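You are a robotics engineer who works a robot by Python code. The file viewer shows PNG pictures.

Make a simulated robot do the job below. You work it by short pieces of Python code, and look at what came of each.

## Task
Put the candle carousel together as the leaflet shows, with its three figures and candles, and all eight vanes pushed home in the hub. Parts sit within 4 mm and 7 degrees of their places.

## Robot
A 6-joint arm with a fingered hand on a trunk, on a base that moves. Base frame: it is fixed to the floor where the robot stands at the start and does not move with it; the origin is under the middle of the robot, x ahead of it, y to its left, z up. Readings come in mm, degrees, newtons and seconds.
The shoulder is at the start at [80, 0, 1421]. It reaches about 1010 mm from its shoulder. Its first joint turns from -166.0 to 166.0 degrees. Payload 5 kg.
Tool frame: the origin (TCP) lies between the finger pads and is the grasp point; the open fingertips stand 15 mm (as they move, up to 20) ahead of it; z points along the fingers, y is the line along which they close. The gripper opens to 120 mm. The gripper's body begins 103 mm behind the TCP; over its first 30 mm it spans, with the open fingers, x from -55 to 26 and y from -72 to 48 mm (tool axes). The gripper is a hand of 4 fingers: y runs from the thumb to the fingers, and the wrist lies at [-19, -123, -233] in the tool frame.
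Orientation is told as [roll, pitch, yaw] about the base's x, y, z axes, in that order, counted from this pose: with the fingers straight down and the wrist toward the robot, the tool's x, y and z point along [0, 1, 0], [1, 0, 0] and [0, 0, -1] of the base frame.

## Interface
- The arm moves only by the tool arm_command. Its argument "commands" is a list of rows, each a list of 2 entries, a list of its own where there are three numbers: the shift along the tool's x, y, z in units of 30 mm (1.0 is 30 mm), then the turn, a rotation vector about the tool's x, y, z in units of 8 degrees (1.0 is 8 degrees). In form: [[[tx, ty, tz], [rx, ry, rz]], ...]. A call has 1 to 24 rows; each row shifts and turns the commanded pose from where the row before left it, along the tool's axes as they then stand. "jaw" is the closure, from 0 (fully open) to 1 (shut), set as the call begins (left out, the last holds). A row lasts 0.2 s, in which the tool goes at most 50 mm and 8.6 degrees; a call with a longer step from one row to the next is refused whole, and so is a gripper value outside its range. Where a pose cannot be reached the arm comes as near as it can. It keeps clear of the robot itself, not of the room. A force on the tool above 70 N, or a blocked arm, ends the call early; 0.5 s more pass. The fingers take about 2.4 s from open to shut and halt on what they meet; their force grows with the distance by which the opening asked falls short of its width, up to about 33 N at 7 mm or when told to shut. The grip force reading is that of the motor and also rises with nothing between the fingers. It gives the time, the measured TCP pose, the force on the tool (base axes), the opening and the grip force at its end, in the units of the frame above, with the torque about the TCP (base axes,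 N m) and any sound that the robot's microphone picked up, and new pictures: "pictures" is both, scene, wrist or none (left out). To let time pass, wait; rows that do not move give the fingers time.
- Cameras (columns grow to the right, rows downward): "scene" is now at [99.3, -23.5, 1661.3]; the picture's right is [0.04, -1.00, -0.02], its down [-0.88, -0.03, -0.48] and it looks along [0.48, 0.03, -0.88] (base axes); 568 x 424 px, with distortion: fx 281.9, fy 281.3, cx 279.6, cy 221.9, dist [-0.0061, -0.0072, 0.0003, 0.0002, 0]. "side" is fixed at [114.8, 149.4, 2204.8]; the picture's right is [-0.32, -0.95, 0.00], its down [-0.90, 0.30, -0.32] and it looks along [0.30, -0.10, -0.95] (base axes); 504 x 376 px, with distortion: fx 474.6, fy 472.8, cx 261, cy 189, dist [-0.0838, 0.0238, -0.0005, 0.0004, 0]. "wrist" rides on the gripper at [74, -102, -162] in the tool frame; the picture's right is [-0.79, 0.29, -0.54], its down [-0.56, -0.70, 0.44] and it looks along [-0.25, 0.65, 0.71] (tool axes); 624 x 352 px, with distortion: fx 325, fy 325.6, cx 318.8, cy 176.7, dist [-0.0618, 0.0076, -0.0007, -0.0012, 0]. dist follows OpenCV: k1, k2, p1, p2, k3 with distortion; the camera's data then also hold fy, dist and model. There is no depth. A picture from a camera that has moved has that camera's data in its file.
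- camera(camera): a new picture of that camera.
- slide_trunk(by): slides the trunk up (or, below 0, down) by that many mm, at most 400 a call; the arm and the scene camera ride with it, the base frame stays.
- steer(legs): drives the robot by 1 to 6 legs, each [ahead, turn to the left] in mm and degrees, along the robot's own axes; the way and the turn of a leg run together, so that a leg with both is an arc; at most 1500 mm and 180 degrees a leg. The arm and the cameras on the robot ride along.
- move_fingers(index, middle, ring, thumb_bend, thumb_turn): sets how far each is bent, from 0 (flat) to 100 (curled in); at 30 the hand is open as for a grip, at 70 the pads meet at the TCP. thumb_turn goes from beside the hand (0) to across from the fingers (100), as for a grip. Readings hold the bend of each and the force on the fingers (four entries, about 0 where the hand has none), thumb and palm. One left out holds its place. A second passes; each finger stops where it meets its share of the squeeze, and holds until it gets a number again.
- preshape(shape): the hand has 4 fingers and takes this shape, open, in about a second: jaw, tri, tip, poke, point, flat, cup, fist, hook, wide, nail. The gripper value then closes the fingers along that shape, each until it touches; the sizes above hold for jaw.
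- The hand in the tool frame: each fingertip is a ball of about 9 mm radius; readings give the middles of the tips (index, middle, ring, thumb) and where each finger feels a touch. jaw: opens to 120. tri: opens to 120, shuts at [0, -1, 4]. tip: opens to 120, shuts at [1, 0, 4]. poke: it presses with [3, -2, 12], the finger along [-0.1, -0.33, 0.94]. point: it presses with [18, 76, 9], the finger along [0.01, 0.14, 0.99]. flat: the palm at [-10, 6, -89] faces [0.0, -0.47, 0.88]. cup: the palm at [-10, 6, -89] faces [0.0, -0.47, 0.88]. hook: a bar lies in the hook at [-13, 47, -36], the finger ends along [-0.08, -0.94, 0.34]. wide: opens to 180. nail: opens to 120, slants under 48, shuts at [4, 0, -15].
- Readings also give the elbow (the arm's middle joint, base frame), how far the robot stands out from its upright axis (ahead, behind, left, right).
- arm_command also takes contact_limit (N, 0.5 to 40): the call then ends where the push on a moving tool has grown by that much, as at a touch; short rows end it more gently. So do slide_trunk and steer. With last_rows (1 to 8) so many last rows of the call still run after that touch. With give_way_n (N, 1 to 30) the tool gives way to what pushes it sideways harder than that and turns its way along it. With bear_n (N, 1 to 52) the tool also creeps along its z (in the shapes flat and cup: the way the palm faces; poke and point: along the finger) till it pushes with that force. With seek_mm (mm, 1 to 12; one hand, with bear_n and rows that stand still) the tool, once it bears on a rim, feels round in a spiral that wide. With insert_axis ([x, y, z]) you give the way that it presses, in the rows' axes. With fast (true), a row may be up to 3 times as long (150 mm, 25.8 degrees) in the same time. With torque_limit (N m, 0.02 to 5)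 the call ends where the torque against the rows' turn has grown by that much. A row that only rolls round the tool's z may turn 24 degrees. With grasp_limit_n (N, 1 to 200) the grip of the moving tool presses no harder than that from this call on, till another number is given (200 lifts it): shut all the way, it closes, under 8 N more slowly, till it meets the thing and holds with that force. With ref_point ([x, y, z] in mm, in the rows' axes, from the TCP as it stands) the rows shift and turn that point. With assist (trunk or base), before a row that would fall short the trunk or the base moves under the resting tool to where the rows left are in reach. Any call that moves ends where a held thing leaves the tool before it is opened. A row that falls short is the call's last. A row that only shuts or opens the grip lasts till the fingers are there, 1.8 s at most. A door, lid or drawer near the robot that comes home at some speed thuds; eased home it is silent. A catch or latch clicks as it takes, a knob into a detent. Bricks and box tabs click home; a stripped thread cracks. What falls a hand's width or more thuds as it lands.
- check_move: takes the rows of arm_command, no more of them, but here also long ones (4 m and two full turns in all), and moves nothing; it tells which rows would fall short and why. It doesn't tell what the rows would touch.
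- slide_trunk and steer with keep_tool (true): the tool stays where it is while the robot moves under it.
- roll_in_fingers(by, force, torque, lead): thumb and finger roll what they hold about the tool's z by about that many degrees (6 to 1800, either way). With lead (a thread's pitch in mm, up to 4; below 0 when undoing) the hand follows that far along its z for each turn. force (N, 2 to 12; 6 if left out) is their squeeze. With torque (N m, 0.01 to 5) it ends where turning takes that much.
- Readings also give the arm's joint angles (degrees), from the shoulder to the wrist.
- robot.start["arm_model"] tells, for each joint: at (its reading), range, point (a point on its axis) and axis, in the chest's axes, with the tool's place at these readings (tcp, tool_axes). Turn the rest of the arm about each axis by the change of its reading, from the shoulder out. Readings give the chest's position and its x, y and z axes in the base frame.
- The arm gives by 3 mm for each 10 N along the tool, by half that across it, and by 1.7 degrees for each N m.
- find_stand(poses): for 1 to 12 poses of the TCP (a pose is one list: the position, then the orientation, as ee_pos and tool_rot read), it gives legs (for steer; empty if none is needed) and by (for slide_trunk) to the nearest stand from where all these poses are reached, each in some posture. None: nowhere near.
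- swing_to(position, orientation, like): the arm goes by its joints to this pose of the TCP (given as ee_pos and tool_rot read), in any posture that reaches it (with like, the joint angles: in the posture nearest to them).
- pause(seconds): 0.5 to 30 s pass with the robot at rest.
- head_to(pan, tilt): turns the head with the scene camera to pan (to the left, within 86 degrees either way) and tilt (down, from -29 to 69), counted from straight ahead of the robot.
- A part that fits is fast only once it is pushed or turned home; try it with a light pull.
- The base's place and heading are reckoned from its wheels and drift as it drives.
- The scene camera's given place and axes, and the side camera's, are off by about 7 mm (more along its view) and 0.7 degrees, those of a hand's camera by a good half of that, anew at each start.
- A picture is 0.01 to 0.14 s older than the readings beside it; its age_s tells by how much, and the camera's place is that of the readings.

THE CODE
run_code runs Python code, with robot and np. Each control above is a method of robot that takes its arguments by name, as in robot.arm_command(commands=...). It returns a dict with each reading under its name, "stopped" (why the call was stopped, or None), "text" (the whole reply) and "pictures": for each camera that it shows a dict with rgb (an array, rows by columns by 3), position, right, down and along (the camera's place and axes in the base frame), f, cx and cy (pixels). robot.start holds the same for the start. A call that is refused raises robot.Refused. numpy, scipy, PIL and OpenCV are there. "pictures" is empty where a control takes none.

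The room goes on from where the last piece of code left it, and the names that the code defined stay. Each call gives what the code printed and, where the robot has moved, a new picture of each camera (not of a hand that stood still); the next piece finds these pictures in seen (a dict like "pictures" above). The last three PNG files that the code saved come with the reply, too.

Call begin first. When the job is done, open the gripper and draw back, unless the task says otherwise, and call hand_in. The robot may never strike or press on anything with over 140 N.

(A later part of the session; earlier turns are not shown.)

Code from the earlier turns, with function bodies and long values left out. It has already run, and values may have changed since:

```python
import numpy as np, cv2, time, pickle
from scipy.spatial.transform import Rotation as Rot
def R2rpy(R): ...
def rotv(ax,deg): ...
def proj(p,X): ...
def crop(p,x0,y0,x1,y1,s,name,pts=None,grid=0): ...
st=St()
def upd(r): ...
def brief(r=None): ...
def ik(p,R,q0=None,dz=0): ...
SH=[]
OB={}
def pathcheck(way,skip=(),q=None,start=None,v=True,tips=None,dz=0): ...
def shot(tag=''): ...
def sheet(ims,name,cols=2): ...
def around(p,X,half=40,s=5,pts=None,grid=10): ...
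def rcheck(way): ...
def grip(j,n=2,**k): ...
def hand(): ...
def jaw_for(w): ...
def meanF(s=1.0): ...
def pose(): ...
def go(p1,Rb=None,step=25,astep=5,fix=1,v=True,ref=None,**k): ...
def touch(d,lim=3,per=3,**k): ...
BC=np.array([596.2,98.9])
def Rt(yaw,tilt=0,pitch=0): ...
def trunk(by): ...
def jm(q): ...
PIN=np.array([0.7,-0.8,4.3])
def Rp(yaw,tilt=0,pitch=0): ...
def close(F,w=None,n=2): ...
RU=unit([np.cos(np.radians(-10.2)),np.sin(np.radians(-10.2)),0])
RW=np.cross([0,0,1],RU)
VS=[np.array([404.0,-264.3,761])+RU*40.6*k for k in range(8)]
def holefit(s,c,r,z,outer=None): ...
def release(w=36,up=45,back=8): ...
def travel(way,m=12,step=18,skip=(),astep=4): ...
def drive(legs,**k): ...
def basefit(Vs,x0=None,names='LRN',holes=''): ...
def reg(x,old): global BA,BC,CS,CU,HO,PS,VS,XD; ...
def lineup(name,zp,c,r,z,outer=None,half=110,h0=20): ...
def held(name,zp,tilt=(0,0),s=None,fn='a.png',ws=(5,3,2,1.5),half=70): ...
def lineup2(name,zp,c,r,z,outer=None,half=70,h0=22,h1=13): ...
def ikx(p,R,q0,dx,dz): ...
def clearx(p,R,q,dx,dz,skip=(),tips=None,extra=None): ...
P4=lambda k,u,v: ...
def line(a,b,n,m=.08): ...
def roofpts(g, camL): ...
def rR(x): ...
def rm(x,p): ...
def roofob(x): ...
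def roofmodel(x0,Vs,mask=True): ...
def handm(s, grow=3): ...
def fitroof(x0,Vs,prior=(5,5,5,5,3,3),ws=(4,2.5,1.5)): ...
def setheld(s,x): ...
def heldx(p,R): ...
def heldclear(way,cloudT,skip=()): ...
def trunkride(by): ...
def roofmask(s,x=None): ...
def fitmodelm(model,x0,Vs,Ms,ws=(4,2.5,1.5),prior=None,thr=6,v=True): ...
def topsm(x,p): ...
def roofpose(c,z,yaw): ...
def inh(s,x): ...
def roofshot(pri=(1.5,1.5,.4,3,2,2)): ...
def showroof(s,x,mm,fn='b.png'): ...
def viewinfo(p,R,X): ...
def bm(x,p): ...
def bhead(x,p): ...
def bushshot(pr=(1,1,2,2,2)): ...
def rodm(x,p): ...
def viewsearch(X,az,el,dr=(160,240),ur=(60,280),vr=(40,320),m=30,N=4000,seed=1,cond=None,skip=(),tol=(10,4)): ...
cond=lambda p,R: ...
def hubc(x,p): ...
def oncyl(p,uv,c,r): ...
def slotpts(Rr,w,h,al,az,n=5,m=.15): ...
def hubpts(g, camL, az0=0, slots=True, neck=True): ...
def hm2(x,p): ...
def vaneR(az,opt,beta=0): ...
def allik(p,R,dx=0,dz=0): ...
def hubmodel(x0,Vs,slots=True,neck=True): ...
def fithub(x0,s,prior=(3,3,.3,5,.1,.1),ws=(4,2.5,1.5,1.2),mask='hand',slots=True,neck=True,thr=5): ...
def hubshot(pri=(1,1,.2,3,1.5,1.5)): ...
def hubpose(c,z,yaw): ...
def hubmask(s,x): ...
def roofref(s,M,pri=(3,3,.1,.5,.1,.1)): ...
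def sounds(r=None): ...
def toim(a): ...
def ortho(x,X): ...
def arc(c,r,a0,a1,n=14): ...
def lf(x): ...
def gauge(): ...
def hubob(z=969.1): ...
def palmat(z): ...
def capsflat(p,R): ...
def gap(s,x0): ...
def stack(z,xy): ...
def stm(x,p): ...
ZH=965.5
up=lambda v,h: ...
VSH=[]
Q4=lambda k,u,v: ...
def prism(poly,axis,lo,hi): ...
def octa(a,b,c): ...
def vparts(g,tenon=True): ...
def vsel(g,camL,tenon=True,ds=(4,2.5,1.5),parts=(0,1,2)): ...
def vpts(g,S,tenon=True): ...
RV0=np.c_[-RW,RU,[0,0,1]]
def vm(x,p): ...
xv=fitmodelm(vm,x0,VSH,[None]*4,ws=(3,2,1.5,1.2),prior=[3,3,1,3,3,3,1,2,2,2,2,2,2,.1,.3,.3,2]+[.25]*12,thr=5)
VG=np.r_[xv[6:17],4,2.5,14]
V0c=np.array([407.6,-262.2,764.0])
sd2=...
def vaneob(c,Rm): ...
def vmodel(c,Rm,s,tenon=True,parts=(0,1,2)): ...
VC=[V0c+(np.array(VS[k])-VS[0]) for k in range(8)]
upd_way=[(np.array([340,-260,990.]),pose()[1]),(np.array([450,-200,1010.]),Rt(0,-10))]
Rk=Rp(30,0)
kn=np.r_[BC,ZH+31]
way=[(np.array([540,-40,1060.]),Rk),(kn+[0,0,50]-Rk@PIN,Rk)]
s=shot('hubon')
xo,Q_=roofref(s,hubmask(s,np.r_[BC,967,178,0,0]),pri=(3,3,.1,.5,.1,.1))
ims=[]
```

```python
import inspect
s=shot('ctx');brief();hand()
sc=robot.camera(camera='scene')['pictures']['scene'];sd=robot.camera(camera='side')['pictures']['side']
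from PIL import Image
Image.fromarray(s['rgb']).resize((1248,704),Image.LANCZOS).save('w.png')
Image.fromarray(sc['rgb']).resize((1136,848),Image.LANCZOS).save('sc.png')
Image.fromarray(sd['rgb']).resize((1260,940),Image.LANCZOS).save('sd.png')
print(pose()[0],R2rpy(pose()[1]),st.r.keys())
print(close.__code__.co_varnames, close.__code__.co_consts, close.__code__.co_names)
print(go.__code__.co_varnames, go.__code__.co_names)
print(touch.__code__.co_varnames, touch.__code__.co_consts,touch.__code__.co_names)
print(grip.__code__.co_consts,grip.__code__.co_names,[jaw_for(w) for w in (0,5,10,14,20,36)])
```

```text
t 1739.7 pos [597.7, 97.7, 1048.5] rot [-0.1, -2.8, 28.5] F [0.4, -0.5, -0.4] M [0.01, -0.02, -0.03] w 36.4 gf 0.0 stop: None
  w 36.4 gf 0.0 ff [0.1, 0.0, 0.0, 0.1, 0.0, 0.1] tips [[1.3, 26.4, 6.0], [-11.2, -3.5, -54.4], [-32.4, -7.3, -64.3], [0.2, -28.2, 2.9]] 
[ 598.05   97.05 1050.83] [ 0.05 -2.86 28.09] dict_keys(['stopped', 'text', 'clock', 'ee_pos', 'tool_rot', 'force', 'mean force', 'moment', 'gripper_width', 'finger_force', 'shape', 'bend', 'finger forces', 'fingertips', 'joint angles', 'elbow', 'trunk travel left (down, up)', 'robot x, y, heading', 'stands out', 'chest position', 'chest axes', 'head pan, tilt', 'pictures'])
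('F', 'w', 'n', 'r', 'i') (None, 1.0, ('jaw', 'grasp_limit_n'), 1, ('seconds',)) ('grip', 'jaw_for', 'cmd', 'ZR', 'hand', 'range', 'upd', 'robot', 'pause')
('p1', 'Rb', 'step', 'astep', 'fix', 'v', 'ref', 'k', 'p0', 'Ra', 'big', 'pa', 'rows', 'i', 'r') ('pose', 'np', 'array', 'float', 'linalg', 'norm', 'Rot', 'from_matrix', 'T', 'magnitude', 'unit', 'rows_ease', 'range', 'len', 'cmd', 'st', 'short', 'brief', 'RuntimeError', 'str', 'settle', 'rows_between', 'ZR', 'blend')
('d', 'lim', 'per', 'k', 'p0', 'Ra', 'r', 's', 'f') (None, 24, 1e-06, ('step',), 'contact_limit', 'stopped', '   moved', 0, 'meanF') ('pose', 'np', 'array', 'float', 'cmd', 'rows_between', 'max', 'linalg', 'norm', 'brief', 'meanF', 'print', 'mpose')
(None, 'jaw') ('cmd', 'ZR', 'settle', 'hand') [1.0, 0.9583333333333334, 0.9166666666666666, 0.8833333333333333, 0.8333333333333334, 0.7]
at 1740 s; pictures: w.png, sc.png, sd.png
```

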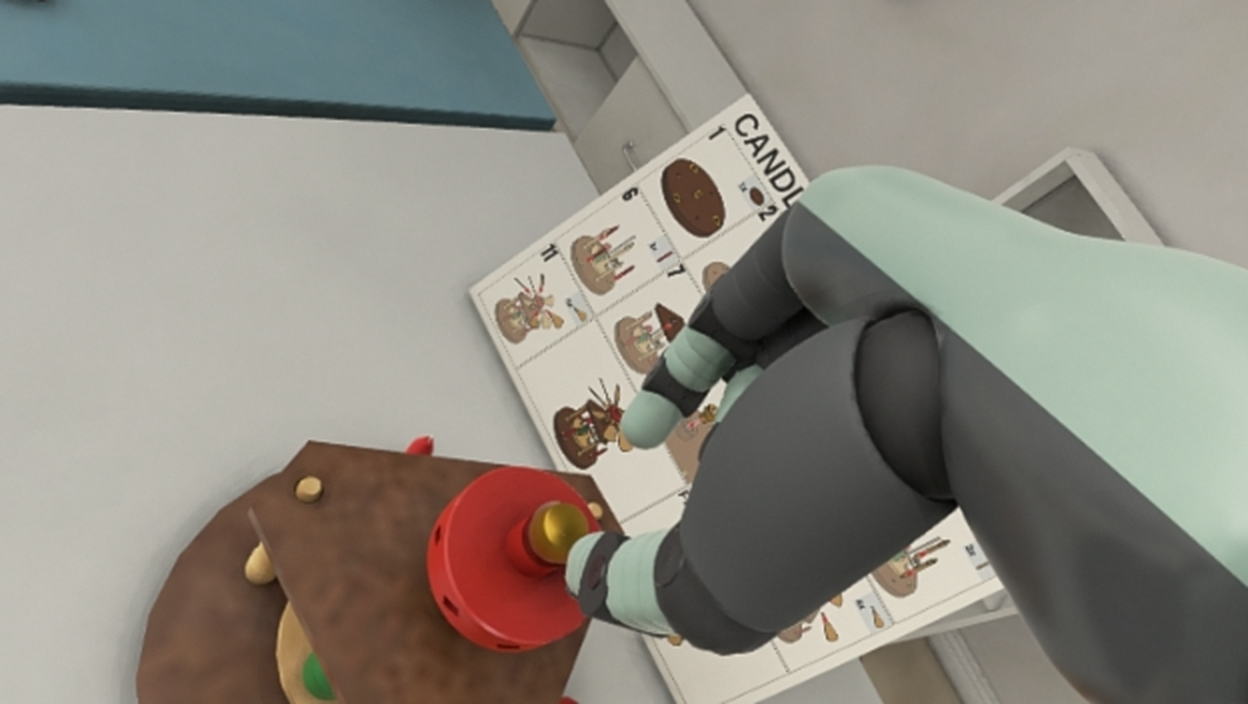

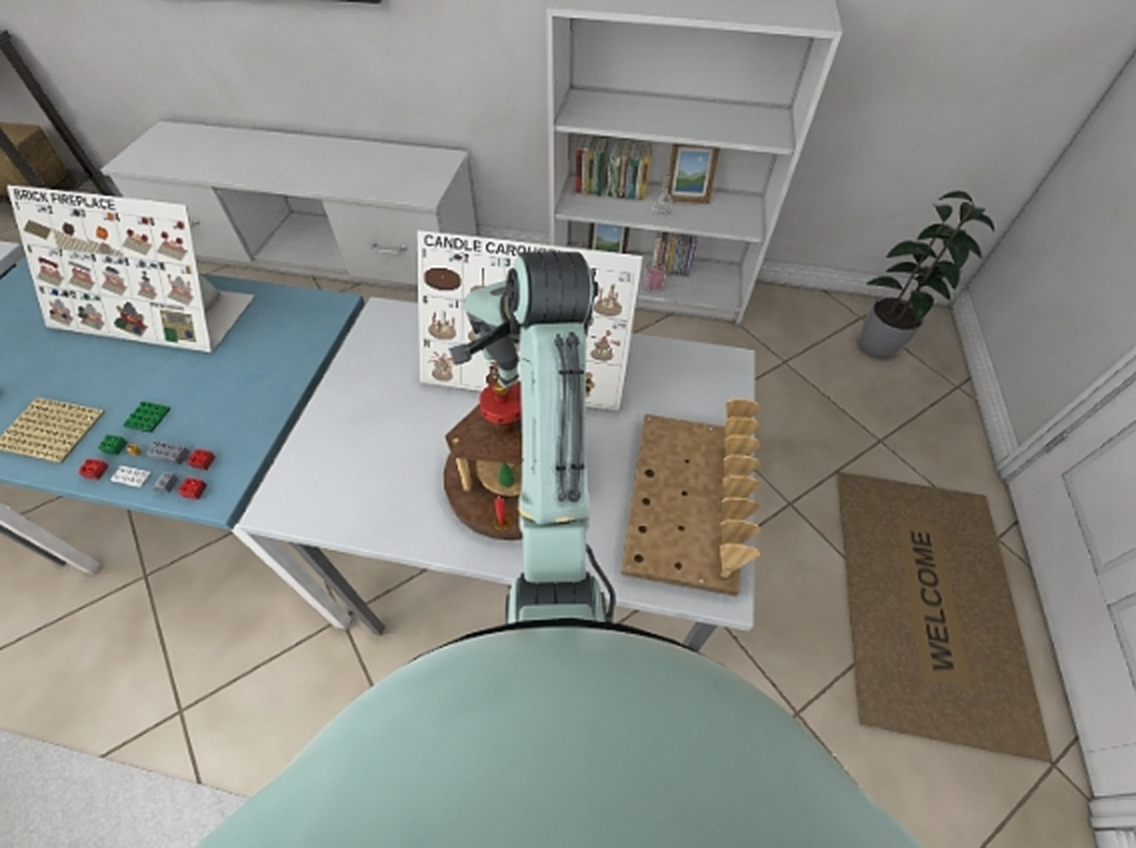

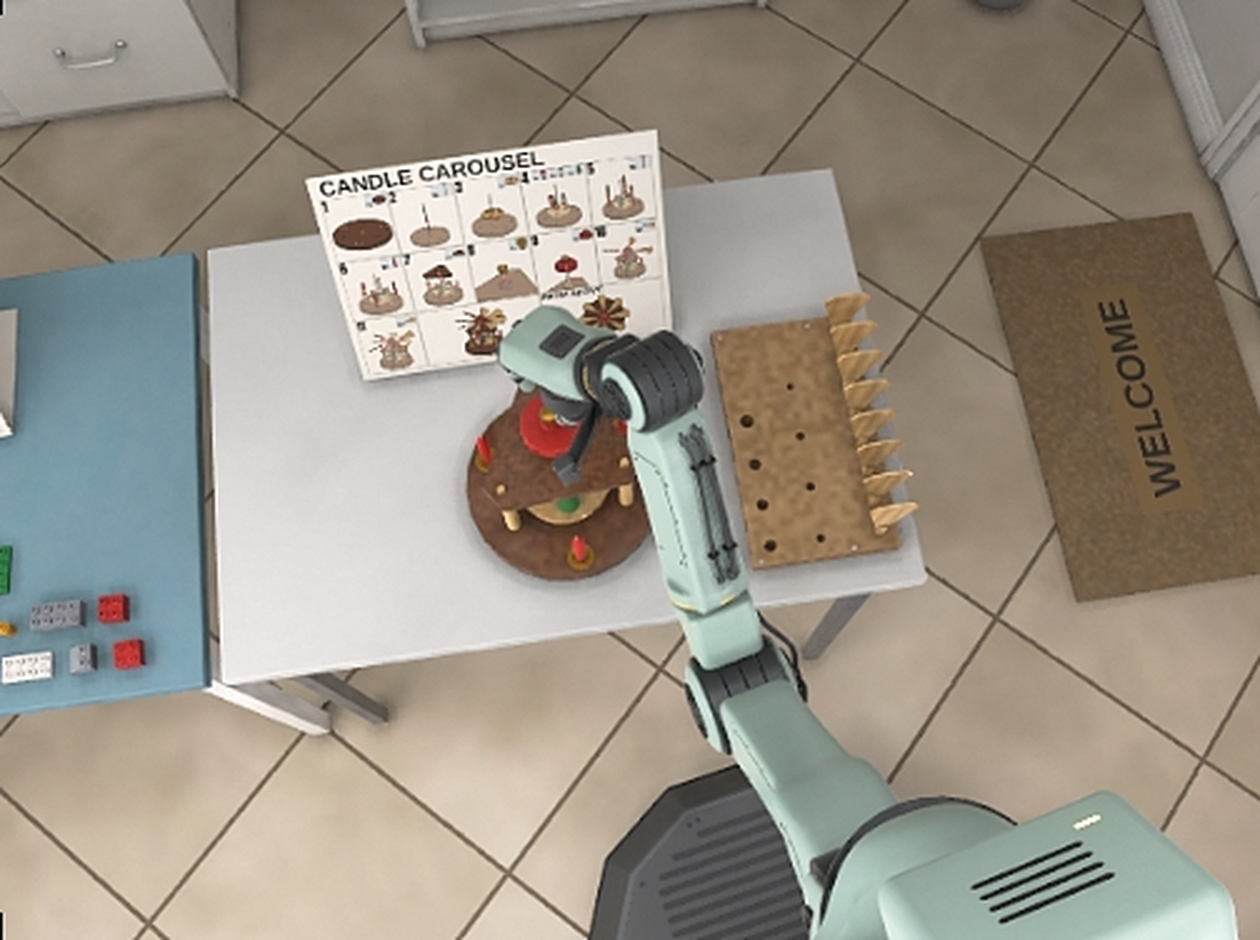

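```python
x,P=fithub([596.5,97.5,967.5,178.6,0,0],s)
sheet([around(s,x[:3]+[0,0,8],60,6,pts=P),around(s,x[:3]+[0,0,8],60,6)],'a.png')
print(PIN)
Rk=Rp(30,0);K=np.array([x[0],x[1],x[2]+31])
go(K+[0,0,22]-Rk@PIN,Rk,step=8)
s=shot('k1');x1,P=fithub(x,s)
sheet([around(s,x1[:3]+[0,0,15],70,5,pts=P),around(s,x1[:3]+[0,0,15],70,5)],'b.png');hand()
```

```text
fit [595.86  97.88 968.81 178.69   0.03   0.02] med [(0.15, 103)]
[ 0.7 -0.8  4.3]
t 1744.4 pos [595.5, 100.2, 1024.0] rot [-0.1, -2.8, 28.5] F [-0.1, 0.5, 0.1] M [0.01, -0.03, -0.01] w 36.4 gf 0.1 stop: None
fit [595.97  97.58 968.91 178.84   0.05   0.06] med [(0.13, 95)]
  w 36.4 gf 0.1 ff [0.0, 0.0, 0.1, 0.1, 0.0, 0.1] tips [[1.3, 26.4, 6.0], [-11.2, -3.5, -54.4], [-32.4, -7.3, -64.3], [0.2, -28.2, 2.9]]
at 1744 s; pictures: scene, wrist, side, a.png, b.png
```

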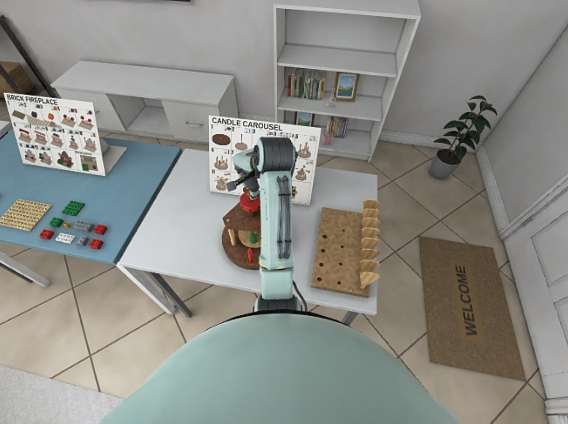

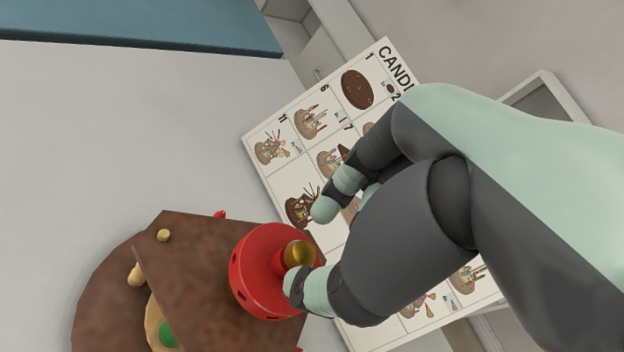

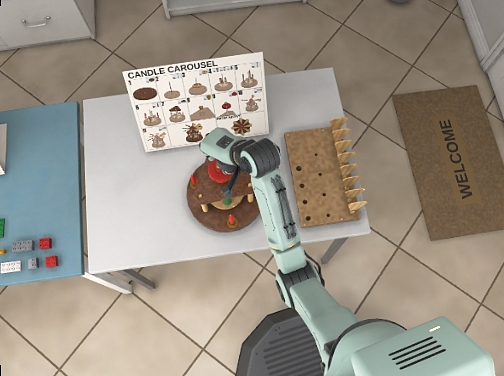

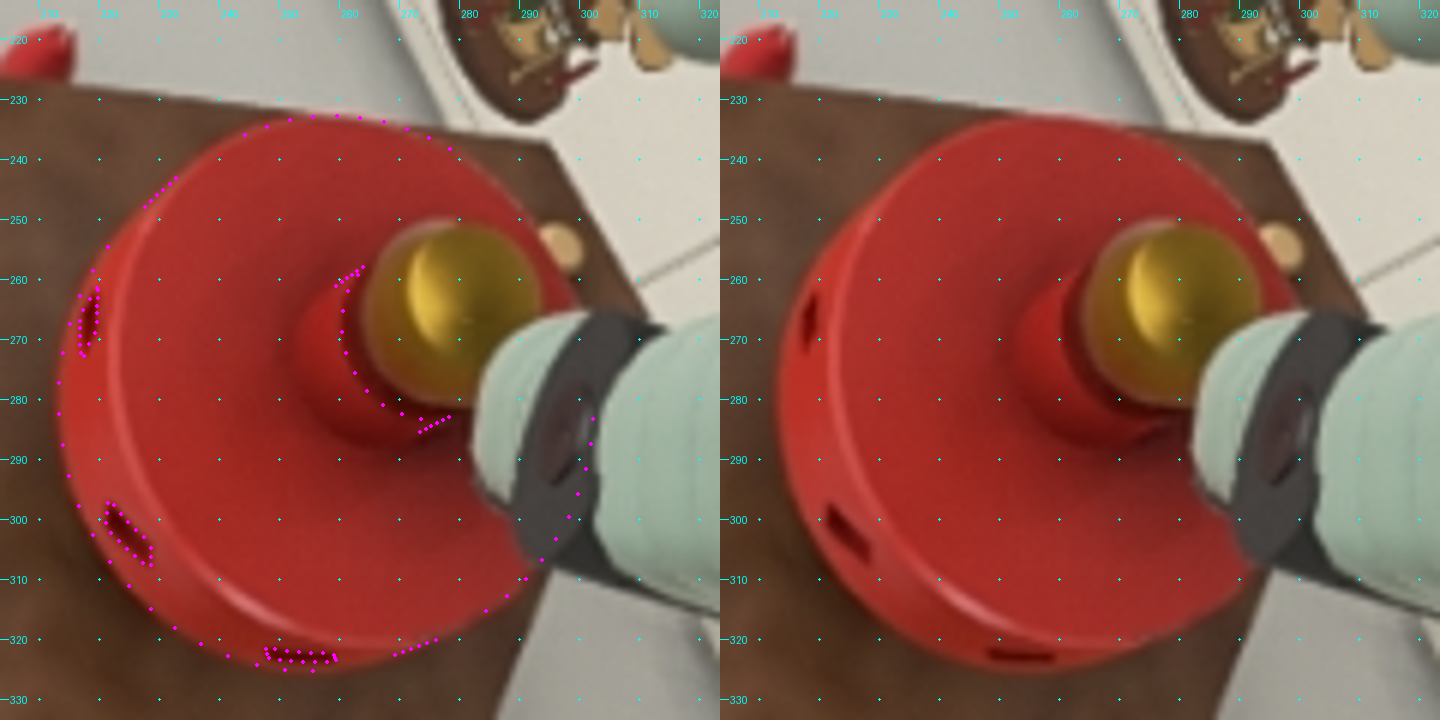

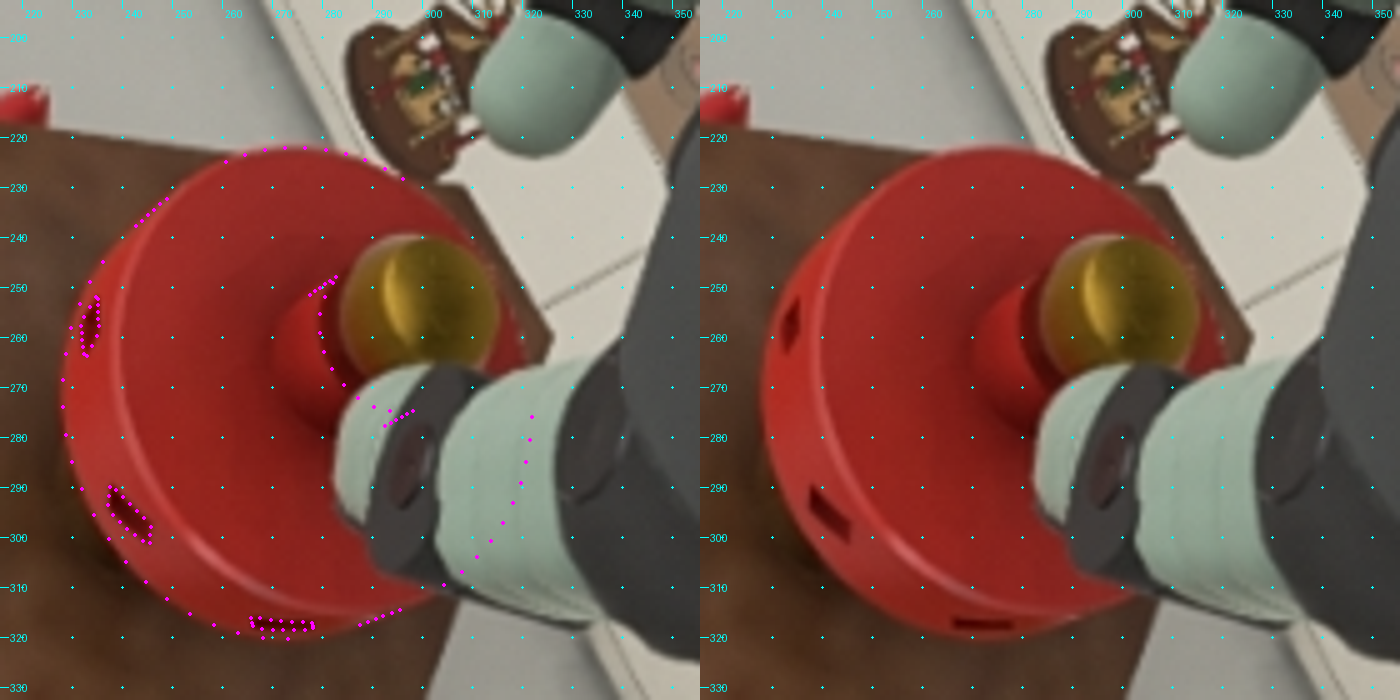

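```python
K=np.array([596.2,97.6,998.5])
go(K-Rk@PIN,Rk,step=5,contact_limit=3)
s=shot('k2');x2,P=fithub(x1,s)
close(4,w=26);brief();print(st.r['text'])
s=shot('k3');x3,P3=fithub(x2,s)
sheet([around(SH[-2],x2[:3]+[0,0,15],70,5,pts=P),around(s,x3[:3]+[0,0,15],70,5,pts=P3)],'b.png')
```

```text
t 1748.2 pos [596.4, 96.4, 1002.7] rot [-0.1, -2.8, 28.5] F [0.3, 0.4, 0.8] M [0.0, 0.0, 0.02] w 36.4 gf 0.1 stop: None
fit [596.13  97.54 969.15 178.72   0.09   0.08] med [(0.13, 95)]
  w 26.6 gf 0.1 ff [0.1, 0.0, 0.0, 0.1, 0.0, 0.0] tips [[1.1, 22.3, 5.7], [-12.1, -3.9, -56.3], [-32.7, -8.6, -66.2], [0.0, -22.8, 2.6]] 
  w 18.2 gf 4.1 ff [3.4, 0.0, 0.0, 0.0, 3.6, 0.0] tips [[2.2, 19.1, 4.5], [-12.8, -3.4, -60.4], [-32.5, -8.5, -70.9], [0.1, -19.1, 2.4]] [[1.2, 11.7, 4.6], None, None, [1.0, -10.7, 4.3]]
  w 17.3 gf 3.8 ff [3.8, 0.1, 0.1, 0.0, 3.7, 0.0] tips [[0.8, 19.4, 5.4], [-11.0, -4.1, -64.9], [-32.8, -7.1, -73.8], [0.1, -19.1, 2.4]] [[-0.2, 12.3, 5.6], None, None, [1.1, -10.6, 3.9]]
t 1754.4 pos [597.1, 97.5, 1001.8] rot [-0.1, -2.8, 28.5] F [0.4, 0.9, -0.2] M [0.05, 0.0, 0.02] w 17.3 gf 3.8 stop: None
clock: 1754.4
ee_pos: [597.1, 97.5, 1001.8]
tool_rot: [-0.1, -2.8, 28.5]
force: [0.4, 0.9, -0.2]
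mean force: [-0.09, 0.17, 0.38]
moment: [0.05, 0.0, 0.02]
gripper_width: 17.3
finger_force: 3.8
shape: tip
bend: [62.0, 98.0, 100.0, 64.0, 100.0]
finger forces: [3.8, 0.1, 0.1, 0.0, 3.7, 0.0]
fingertips: [[0.8, 19.4, 5.4], [-11.0, -4.1, -64.9], [-32.8, -7.1, -73.8], [0.1, -19.1, 2.4]]
touch: [[-0.2, 12.3, 5.6], -, -, [1.1, -10.6, 3.9]]
joint angles: [-2.7, 22.3, 0.0, 111.2, 16.4, -95.9, -19.2]
elbow: [203.1, 8.5, 1025.6]
trunk travel left (down, up): [-670.0, 170.0]
robot x, y, heading: [-66.6, -1.1, -0.9]
stands out: [722.0, 296.0, 338.0, 338.0]
chest position: [-54.0, -0.5, 1391.1]
chest axes: [[0.9999, -0.0097, -0.0097], [0.0097, 1.0, 0.0005], [0.0097, -0.0006, 1.0]]
head pan, tilt: [2.0, 55.0]
fit [595.42  97.87 969.1  176.89   0.1    0.13] med [(0.12, 88)]
at 1754 s; pictures: scene, wrist, side, b.png
```

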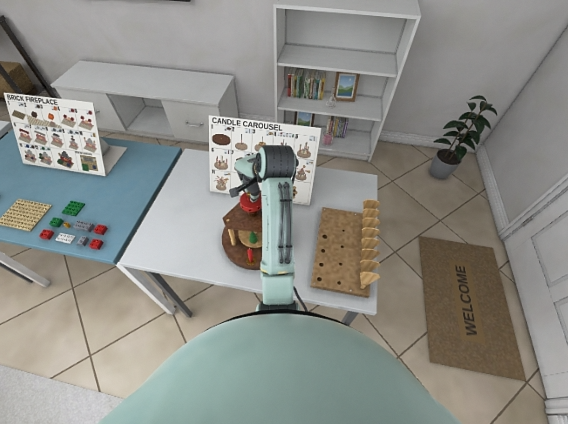

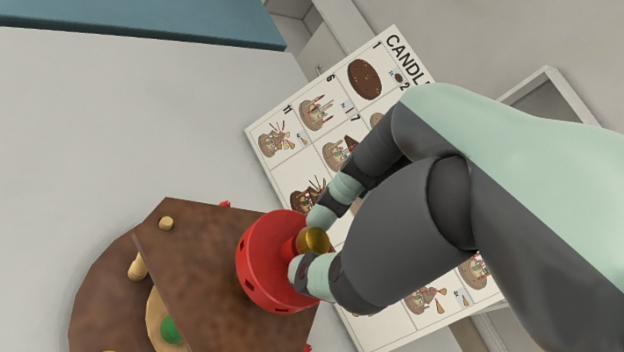

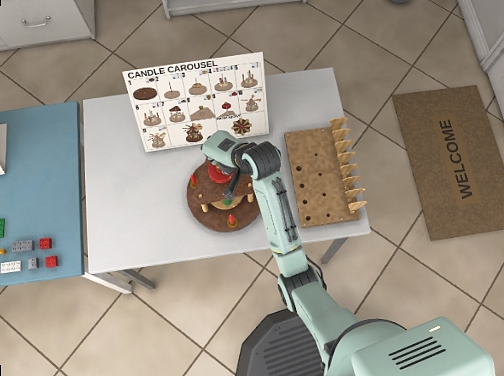

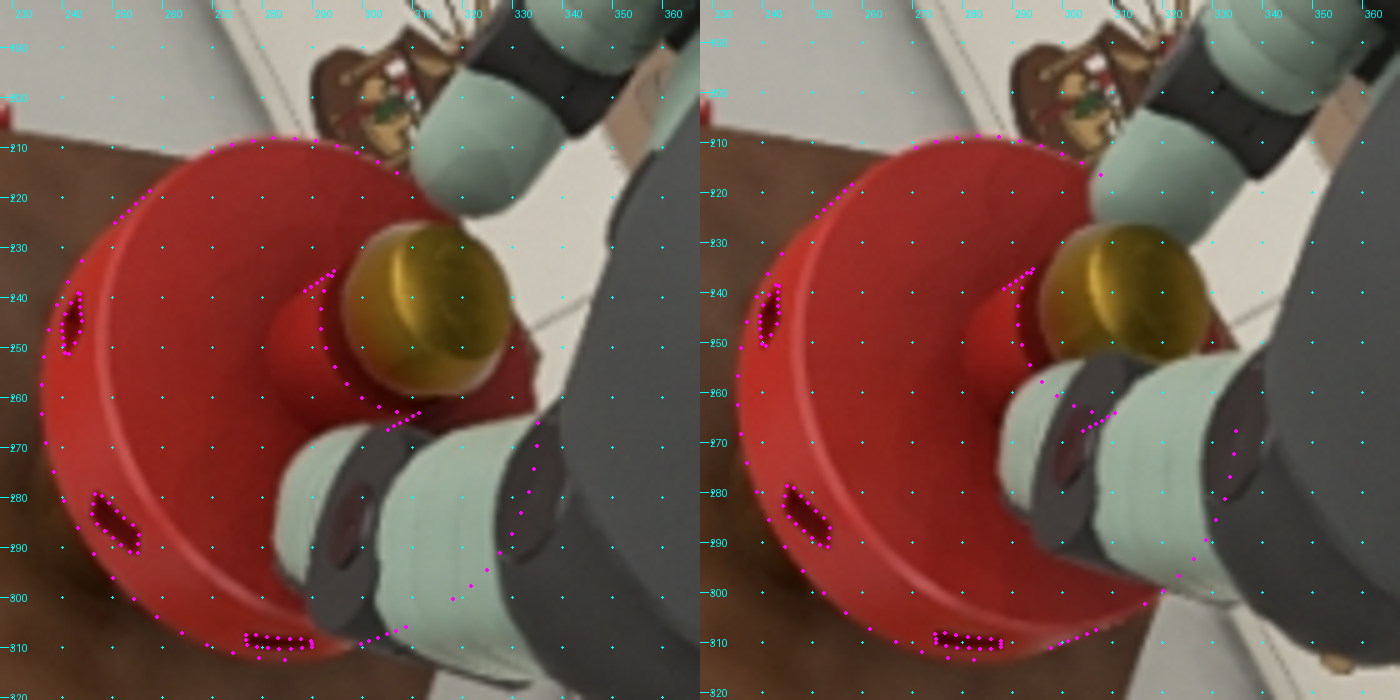

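```python
CK=np.array([0.4,0.3,4.3])
def twist(d,astep=2):
    p,R=pose();c=p+R@CK;Rn=rotv([0,0,1],d)@R
    go(c-Rn@CK,Rn,step=5,astep=astep,fix=0,ref=CK)
sd0=robot.camera(camera='side')['pictures']['side']
twist(-18)
s=shot('k4');x4,P=fithub(np.r_[x3[:3],x3[3]-18,0,0],s)
hand();print(meanF())
sd1=robot.camera(camera='side')['pictures']['side']
sheet([around(s,x4[:3]+[0,0,15],70,5,pts=P),around(sd0,[*BC,800],35,10),around(sd1,[*BC,800],35,10)],'b.png',3)
```

```text
t 1757.6 pos [596.8, 98.0, 1002.0] rot [0.2, -2.7, 10.3] F [0.6, -0.2, 1.1] M [0.0, -0.02, -0.01] w 17.2 gf 4.6 stop: None
fit [594.45  98.79 969.34 159.19   0.02   0.12] med [(0.16, 92)]
  w 17.2 gf 4.6 ff [3.4, 0.0, 0.0, 0.1, 3.7, 0.0] tips [[0.8, 19.4, 5.4], [-11.0, -4.1, -64.9], [-32.8, -7.1, -73.8], [0.1, -19.1, 2.4]] [[0.6, 11.6, 4.6], None, None, [0.8, -10.6, 3.8]]
[0.02 0.07 0.17]
at 1759 s; pictures: scene, wrist, side
```

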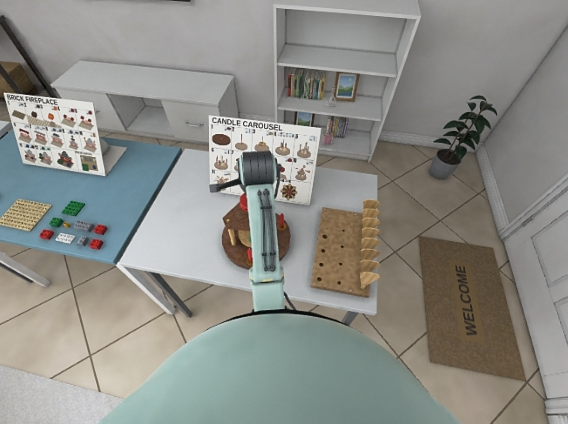

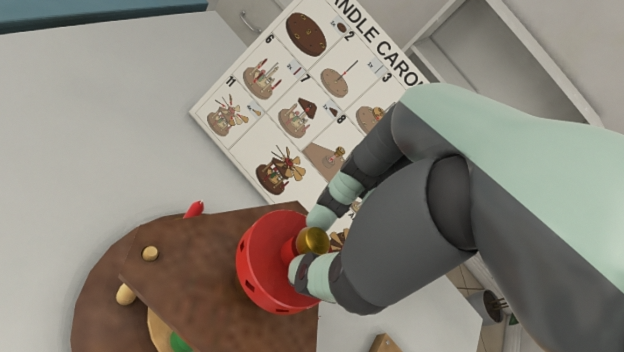

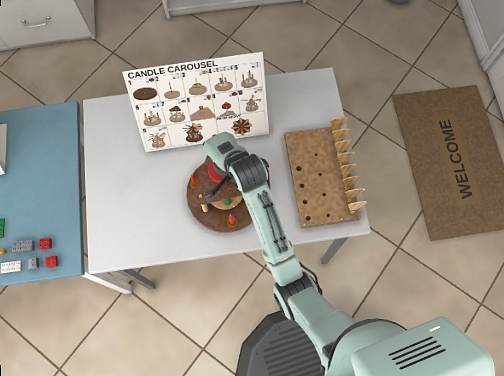

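```python
grip(jaw_for(36),n=3)
s=shot('k5');x5,P=fithub(x4,s)
p,R=pose();go(p+[0,0,50],step=8,fix=0)
s=shot('k6');x6,P=fithub(x5,s)
sheet([around(s,x6[:3]+[0,0,15],70,5,pts=P),around(sd0,[*BC,800],35,10),around(sd1,[*BC,800],35,10)],'b.png',2)
```

```text
w 36.2 gf 0.0 ff [0.0, 0.0, 0.0, 0.0, 0.0, 0.0] tips [[0.3, 26.8, 4.9], [-11.7, -5.5, -55.1], [-32.9, -7.4, -65.7], [-1.1, -28.2, 4.2]] 
fit [595.51  97.81 970.12 159.58   0.05   0.1 ] med [(0.14, 98)]
t 1764.4 pos [597.4, 96.8, 1051.8] rot [0.3, -2.7, 10.3] F [0.6, 0.4, 0.2] M [0.0, 0.0, 0.0] w 36.2 gf 0.0 stop: None
fit [594.62  98.62 970.44 159.5    0.11   0.02] med [(0.16, 104)]
at 1764 s; pictures: scene, wrist, side, b.png
```

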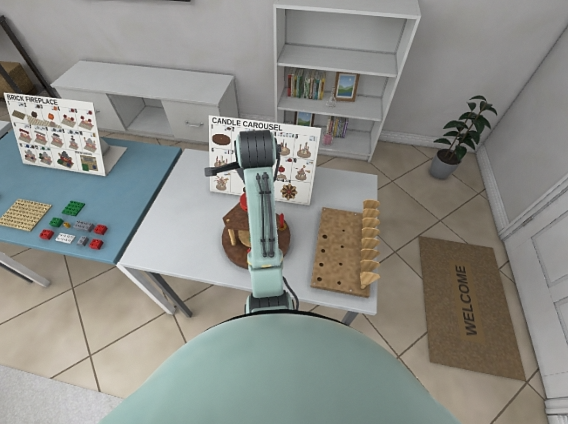

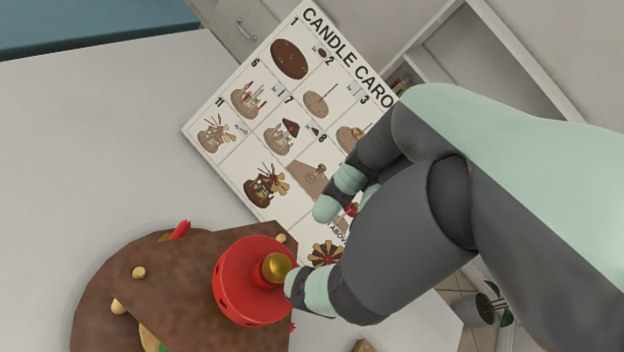

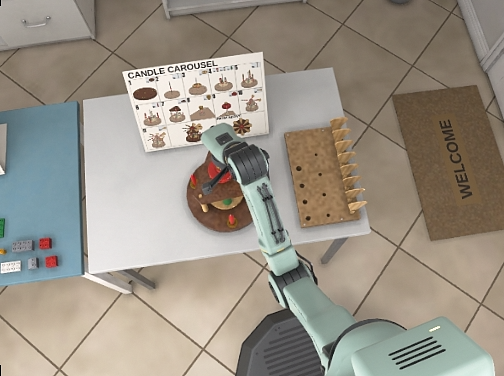

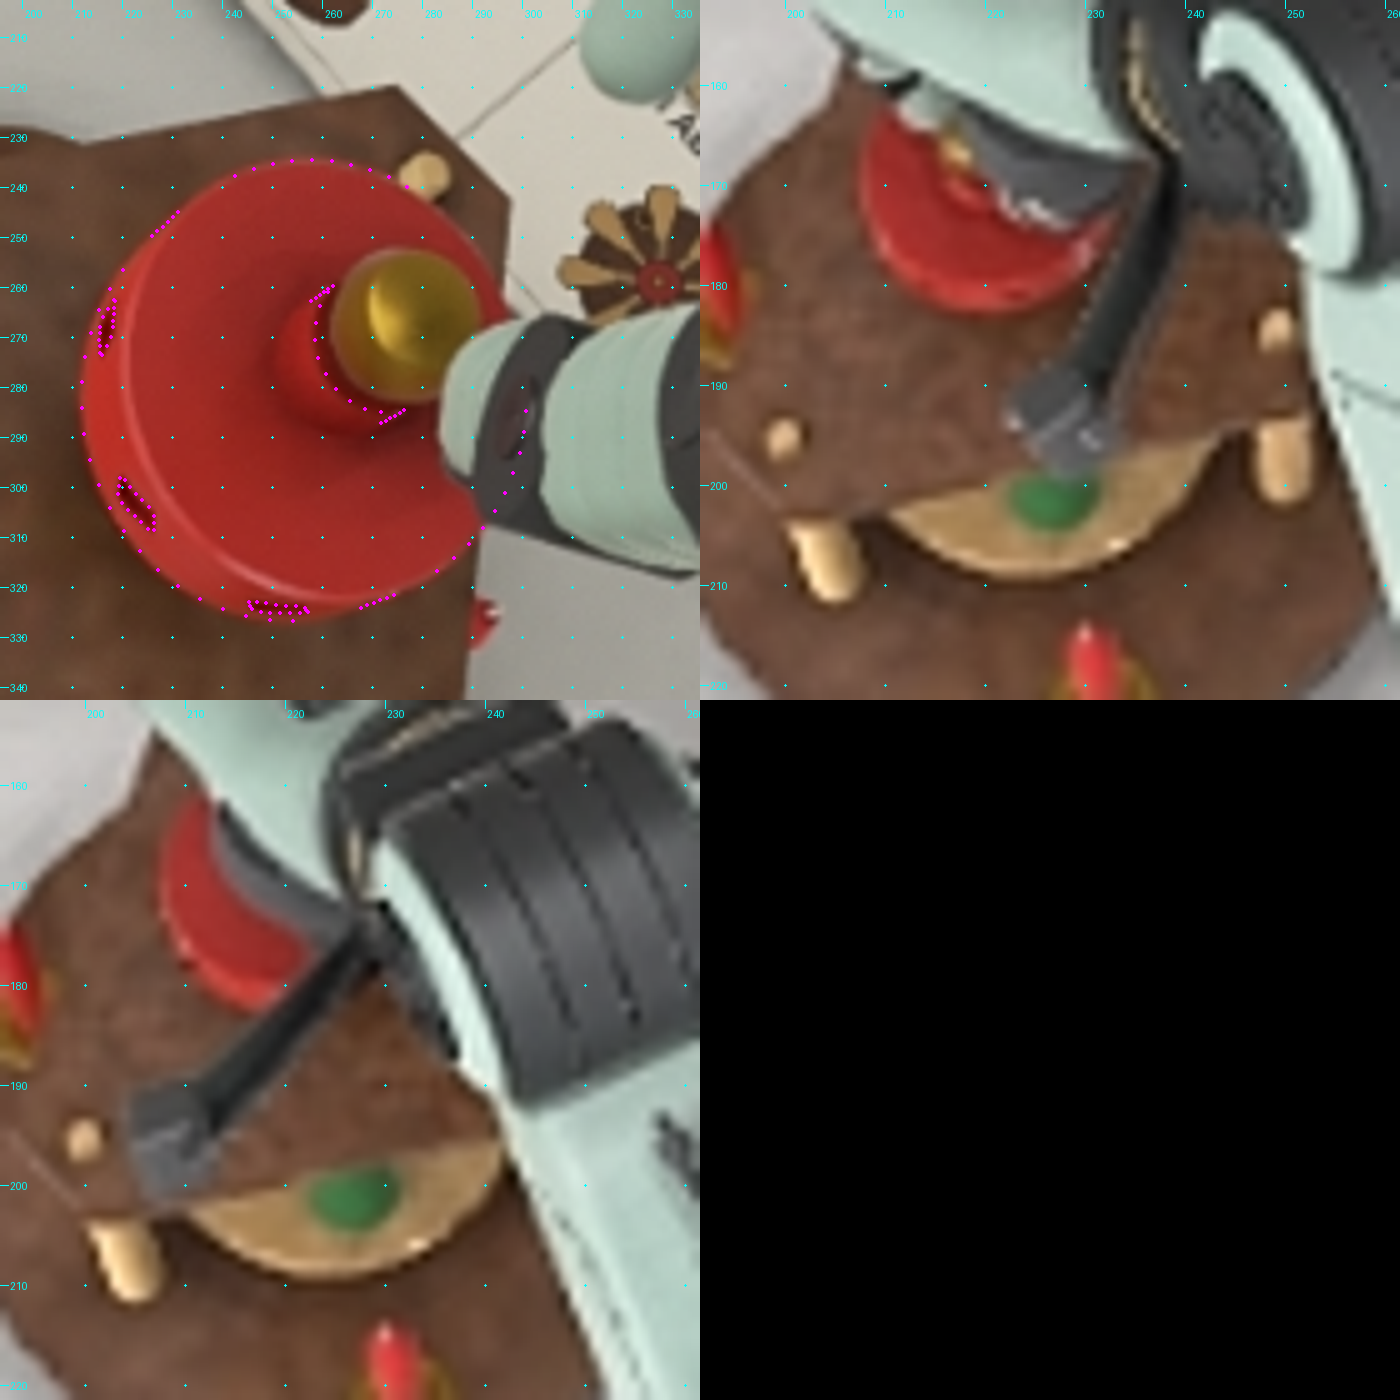

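```python
HAZ=249.5
print(VC[0],VC[1],RV0,RU,RW)
Rv=Rt(-10.4,0,0)
print(R2rpy(Rv),Rv)
G0=VC[0]+RV0@np.array([0,0,101.])
way=[(np.array([520,-60,1070.]),Rt(-5,0,0)),(G0+[0,0,85],Rv)]
pathcheck(way);print(rcheck(way))
print(viewinfo(G0+[0,0,85],Rv,VC[0]),viewinfo(G0+[0,0,40],Rv,VC[0]),viewinfo(G0,Rv,VC[0]))
```

```text
[ 407.6 -262.2  764. ] [ 447.5  -269.73  764.  ] [[-0.18  0.98  0.  ]
 [-0.98 -0.18  0.  ]
 [ 0.    0.    1.  ]] [ 0.98 -0.18  0.  ] [ 0.18  0.98 -0.  ]
[  0.    0.  -10.4] [[ 0.18  0.98  0.  ]
 [ 0.98 -0.18  0.  ]
 [ 0.    0.   -1.  ]]
[ 520.  -60. 1070.] [ 0.  0. -5.] clear (42.0, 'f0', 'hub') ikerr 0.0 jump 3 [   9.73   21.39    0.    130.94    3.56 -114.85   -2.69]
[ 407.6 -262.2  950. ] [  0.    0.  -10.4] clear (56.9, 'f0', 'vane1') ikerr 0.0 jump 4 [ 44.29   6.68   0.   124.97  20.47 -98.73 -25.26]
(True, 'every row is in reach')
('px', array([220., 296.]), 'dist 373 el 70 az -45') ('px', array([236., 287.]), 'dist 331 el 67 az -45') ('px', array([252., 278.]), 'dist 295 el 64 az -45')
at 1764 s; pictures: scene, wrist, side
```

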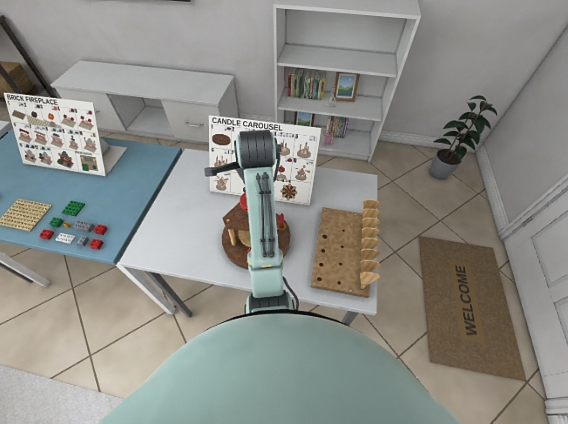

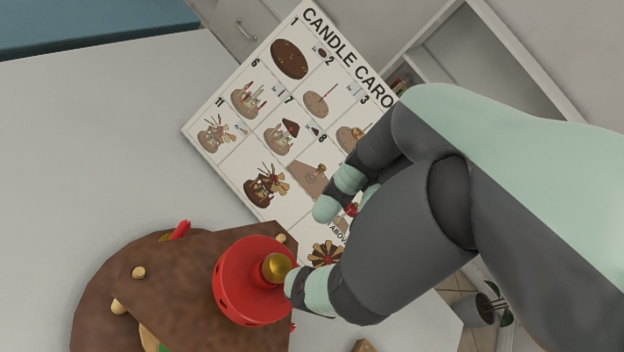

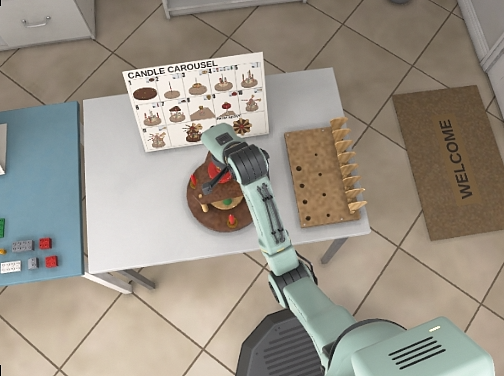

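```python
way=[(np.array([580,-40,1045.]),Rt(0,0,0)),(G0+[0,0,85],Rv)]
travel(way)
upd(robot.preshape(shape='tri'));grip(jaw_for(15),n=3,grasp_limit_n=10)
s=shot('v0a')
def vfit(c,Rm,s,tenon=False,parts=(0,1),prior=(5,5,5,5,5,5),ws=(5,3,2,1.5),x0=None,thr=4,v=True):
    m=vmodel(c,Rm,s,tenon,parts=parts)
    x=fitmodelm(m,np.r_[c,0,0,0] if x0 is None else x0,[s],[handm(s)],ws=ws,prior=prior,thr=thr,v=v)
    return x[:3],Rot.from_rotvec(x[3:6],degrees=True).as_matrix()@Rm,m(x,s)[0]
RVl=rotv(RW,-1.3)@RV0
c,Rm,P=vfit(VC[0],RVl,s,prior=(2,2,.3,2,2,3))
print(c,Rm,c+Rm@[0,0,101])
sheet([around(s,c+[0,0,60],80,5,pts=P),around(s,c+[0,0,60],80,5)],'b.png',2)
```

```text
[ 580.  -40. 1045.] [0. 0. 0.] clear (42.7, 'f0', 'hub') ikerr 0.0 jump 3 [   7.1    24.14    0.    119.17    4.82 -105.94   -4.77]
[ 407.6 -262.2  950. ] [  0.    0.  -10.4] clear (56.9, 'f0', 'vane1') ikerr 0.0 jump 4 [ 44.29   6.68   0.   124.97  20.47 -98.73 -25.26]
t 1773.9 pos [408.2, -262.5, 948.5] rot [0.2, -0.2, -10.3] F [0.1, 0.0, -0.2] M [0.03, 0.01, -0.01] w 36.2 gf 0.1 stop: None
  w 13.4 gf 0.2 ff [0.1, 0.0, 0.0, 0.1, 0.1, 0.0] tips [[11.0, 16.0, 5.0], [-10.6, 16.0, 6.2], [-32.6, -7.8, -65.0], [-0.1, -17.6, 3.8]] 
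fit [ 407.6  -262.09  763.82    0.07   -0.1     0.06] med [(0.1, 72)]
[ 407.6  -262.09  763.82] [[-0.18  0.98 -0.02]
 [-0.98 -0.18  0.  ]
 [-0.    0.02  1.  ]] [ 405.16 -261.8   864.79]
at 1779 s; pictures: scene, wrist, side, b.png
```

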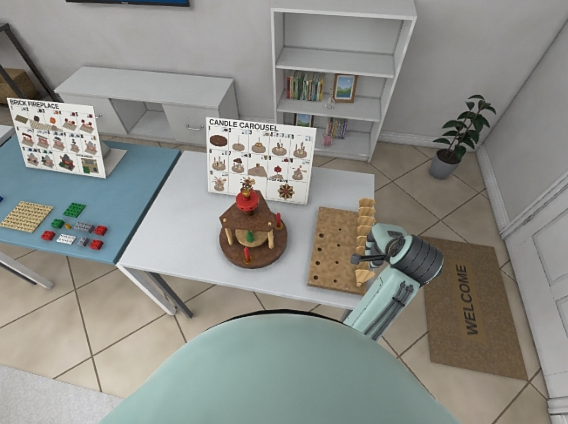

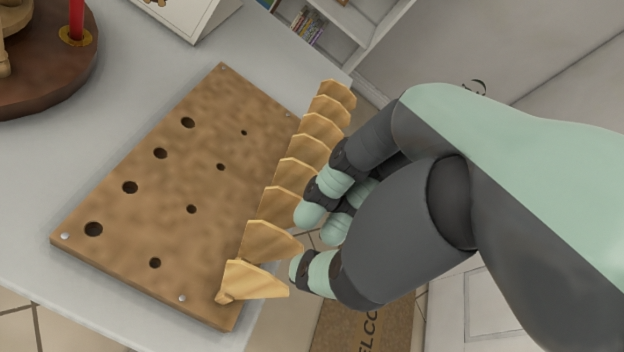

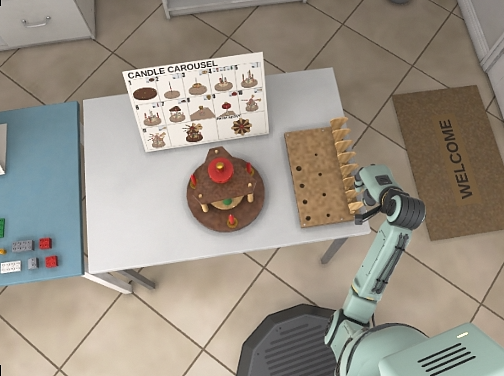

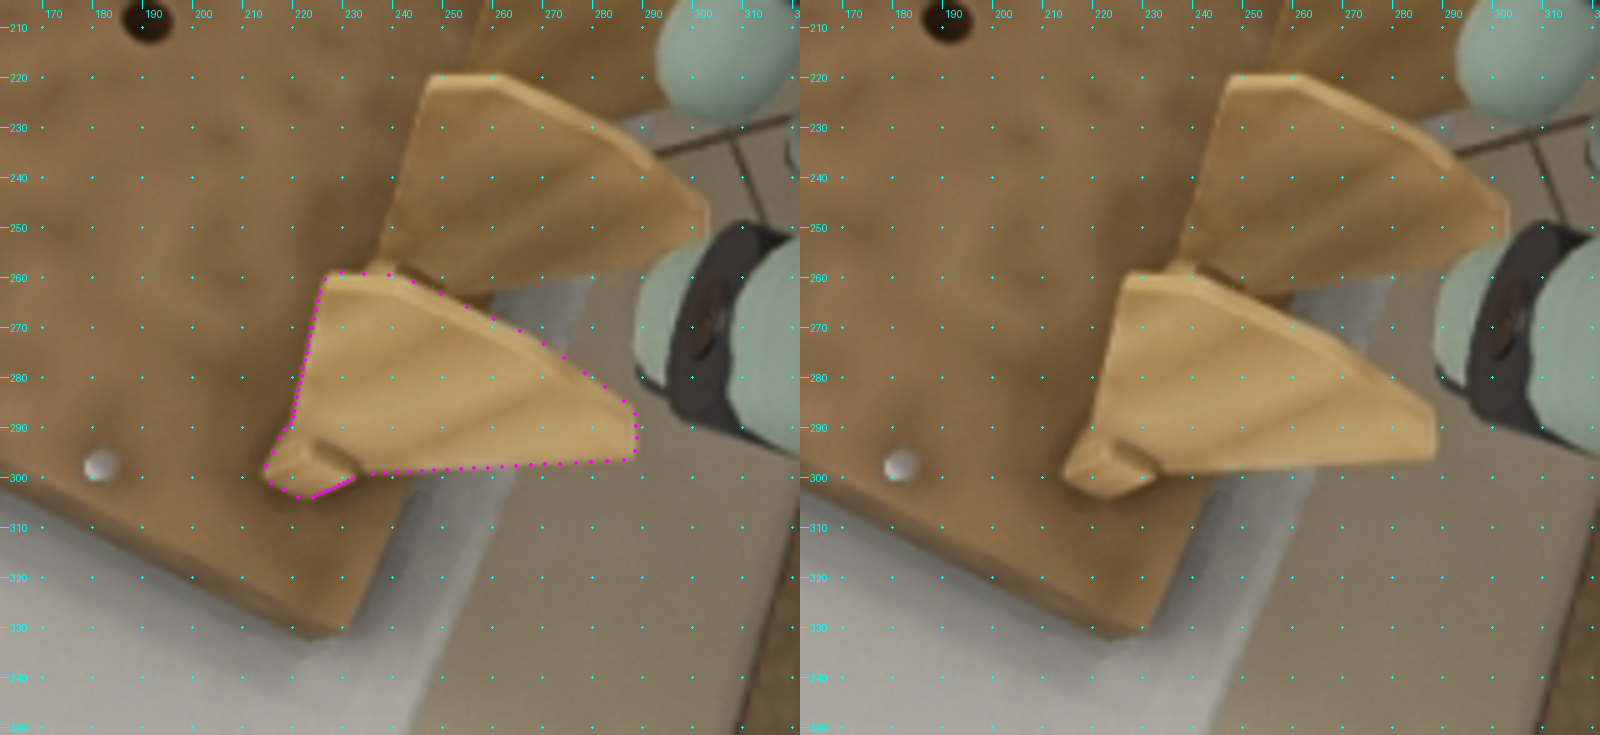

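```python
Rv=Rt(-10.4,0,-5);PT=np.array([0,-0.7,4.2]);ZV=101.
def vgrip(c,Rm,zv=ZV): return c+Rm@np.array([0,0,zv])-Rv@PT
grip(jaw_for(12.5),n=3)
g=vgrip(c,Rm)
go(g+Rm[:,2]*32-RU*1.0,Rv,step=10)
s=shot('v0b');c,Rm,P=vfit(c,Rm,s,prior=(2,2,.3,1,1,2))
c1,Rm1,P1=vfit(VC[1],RVl,s,prior=(2,2,.3,1,1,2),parts=(0,))
print('blade top in tool',s['tR'].T@(c+Rm@[0,0,113]-s['tp']),'next',s['tR'].T@(c1+Rm1@[0,0,113]-s['tp']))
sheet([around(s,c+[0,0,100],80,5,pts=np.vstack([P,P1])),around(s,c+[0,0,100],80,5)],'b.png',2)
OB['vane0']=vaneob(c,Rm);OB['vane1']=vaneob(VC[1],RVl)
pathcheck([(vgrip(c,Rm)-RU,Rv)],skip=('vane0',))
```

```text
w 11.6 gf 0.0 ff [0.0, 0.1, 0.0, 0.0, 0.0, 0.1] tips [[11.9, 14.5, 4.9], [-10.3, 15.8, 4.9], [-32.6, -7.8, -65.0], [-0.3, -15.9, 3.7]] 
t 1784.9 pos [402.9, -260.5, 901.1] rot [0.3, -5.1, -10.5] F [0.0, 0.4, -0.3] M [0.02, -0.02, 0.03] w 11.6 gf 0.0 stop: None
fit [ 406.81 -261.68  763.8     0.02   -0.05    0.3 ] med [(0.09, 57)]
fit [ 448.93 -268.38  764.03    0.3    -2.22   -2.07] med [(0.14, 27)]
blade top in tool [-0.99 -1.46 24.5 ] next [-0.85 37.08 27.87]
[ 403.62 -261.34  869.02] [  0.   -5.  -10.4] clear (2.3, 'f1', 'vane1') ikerr 0.0 jump 3 [ 43.24  -2.72   0.   118.49  21.51 -79.16 -30.76]
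at 1785 s; pictures: scene, wrist, side, b.png
```

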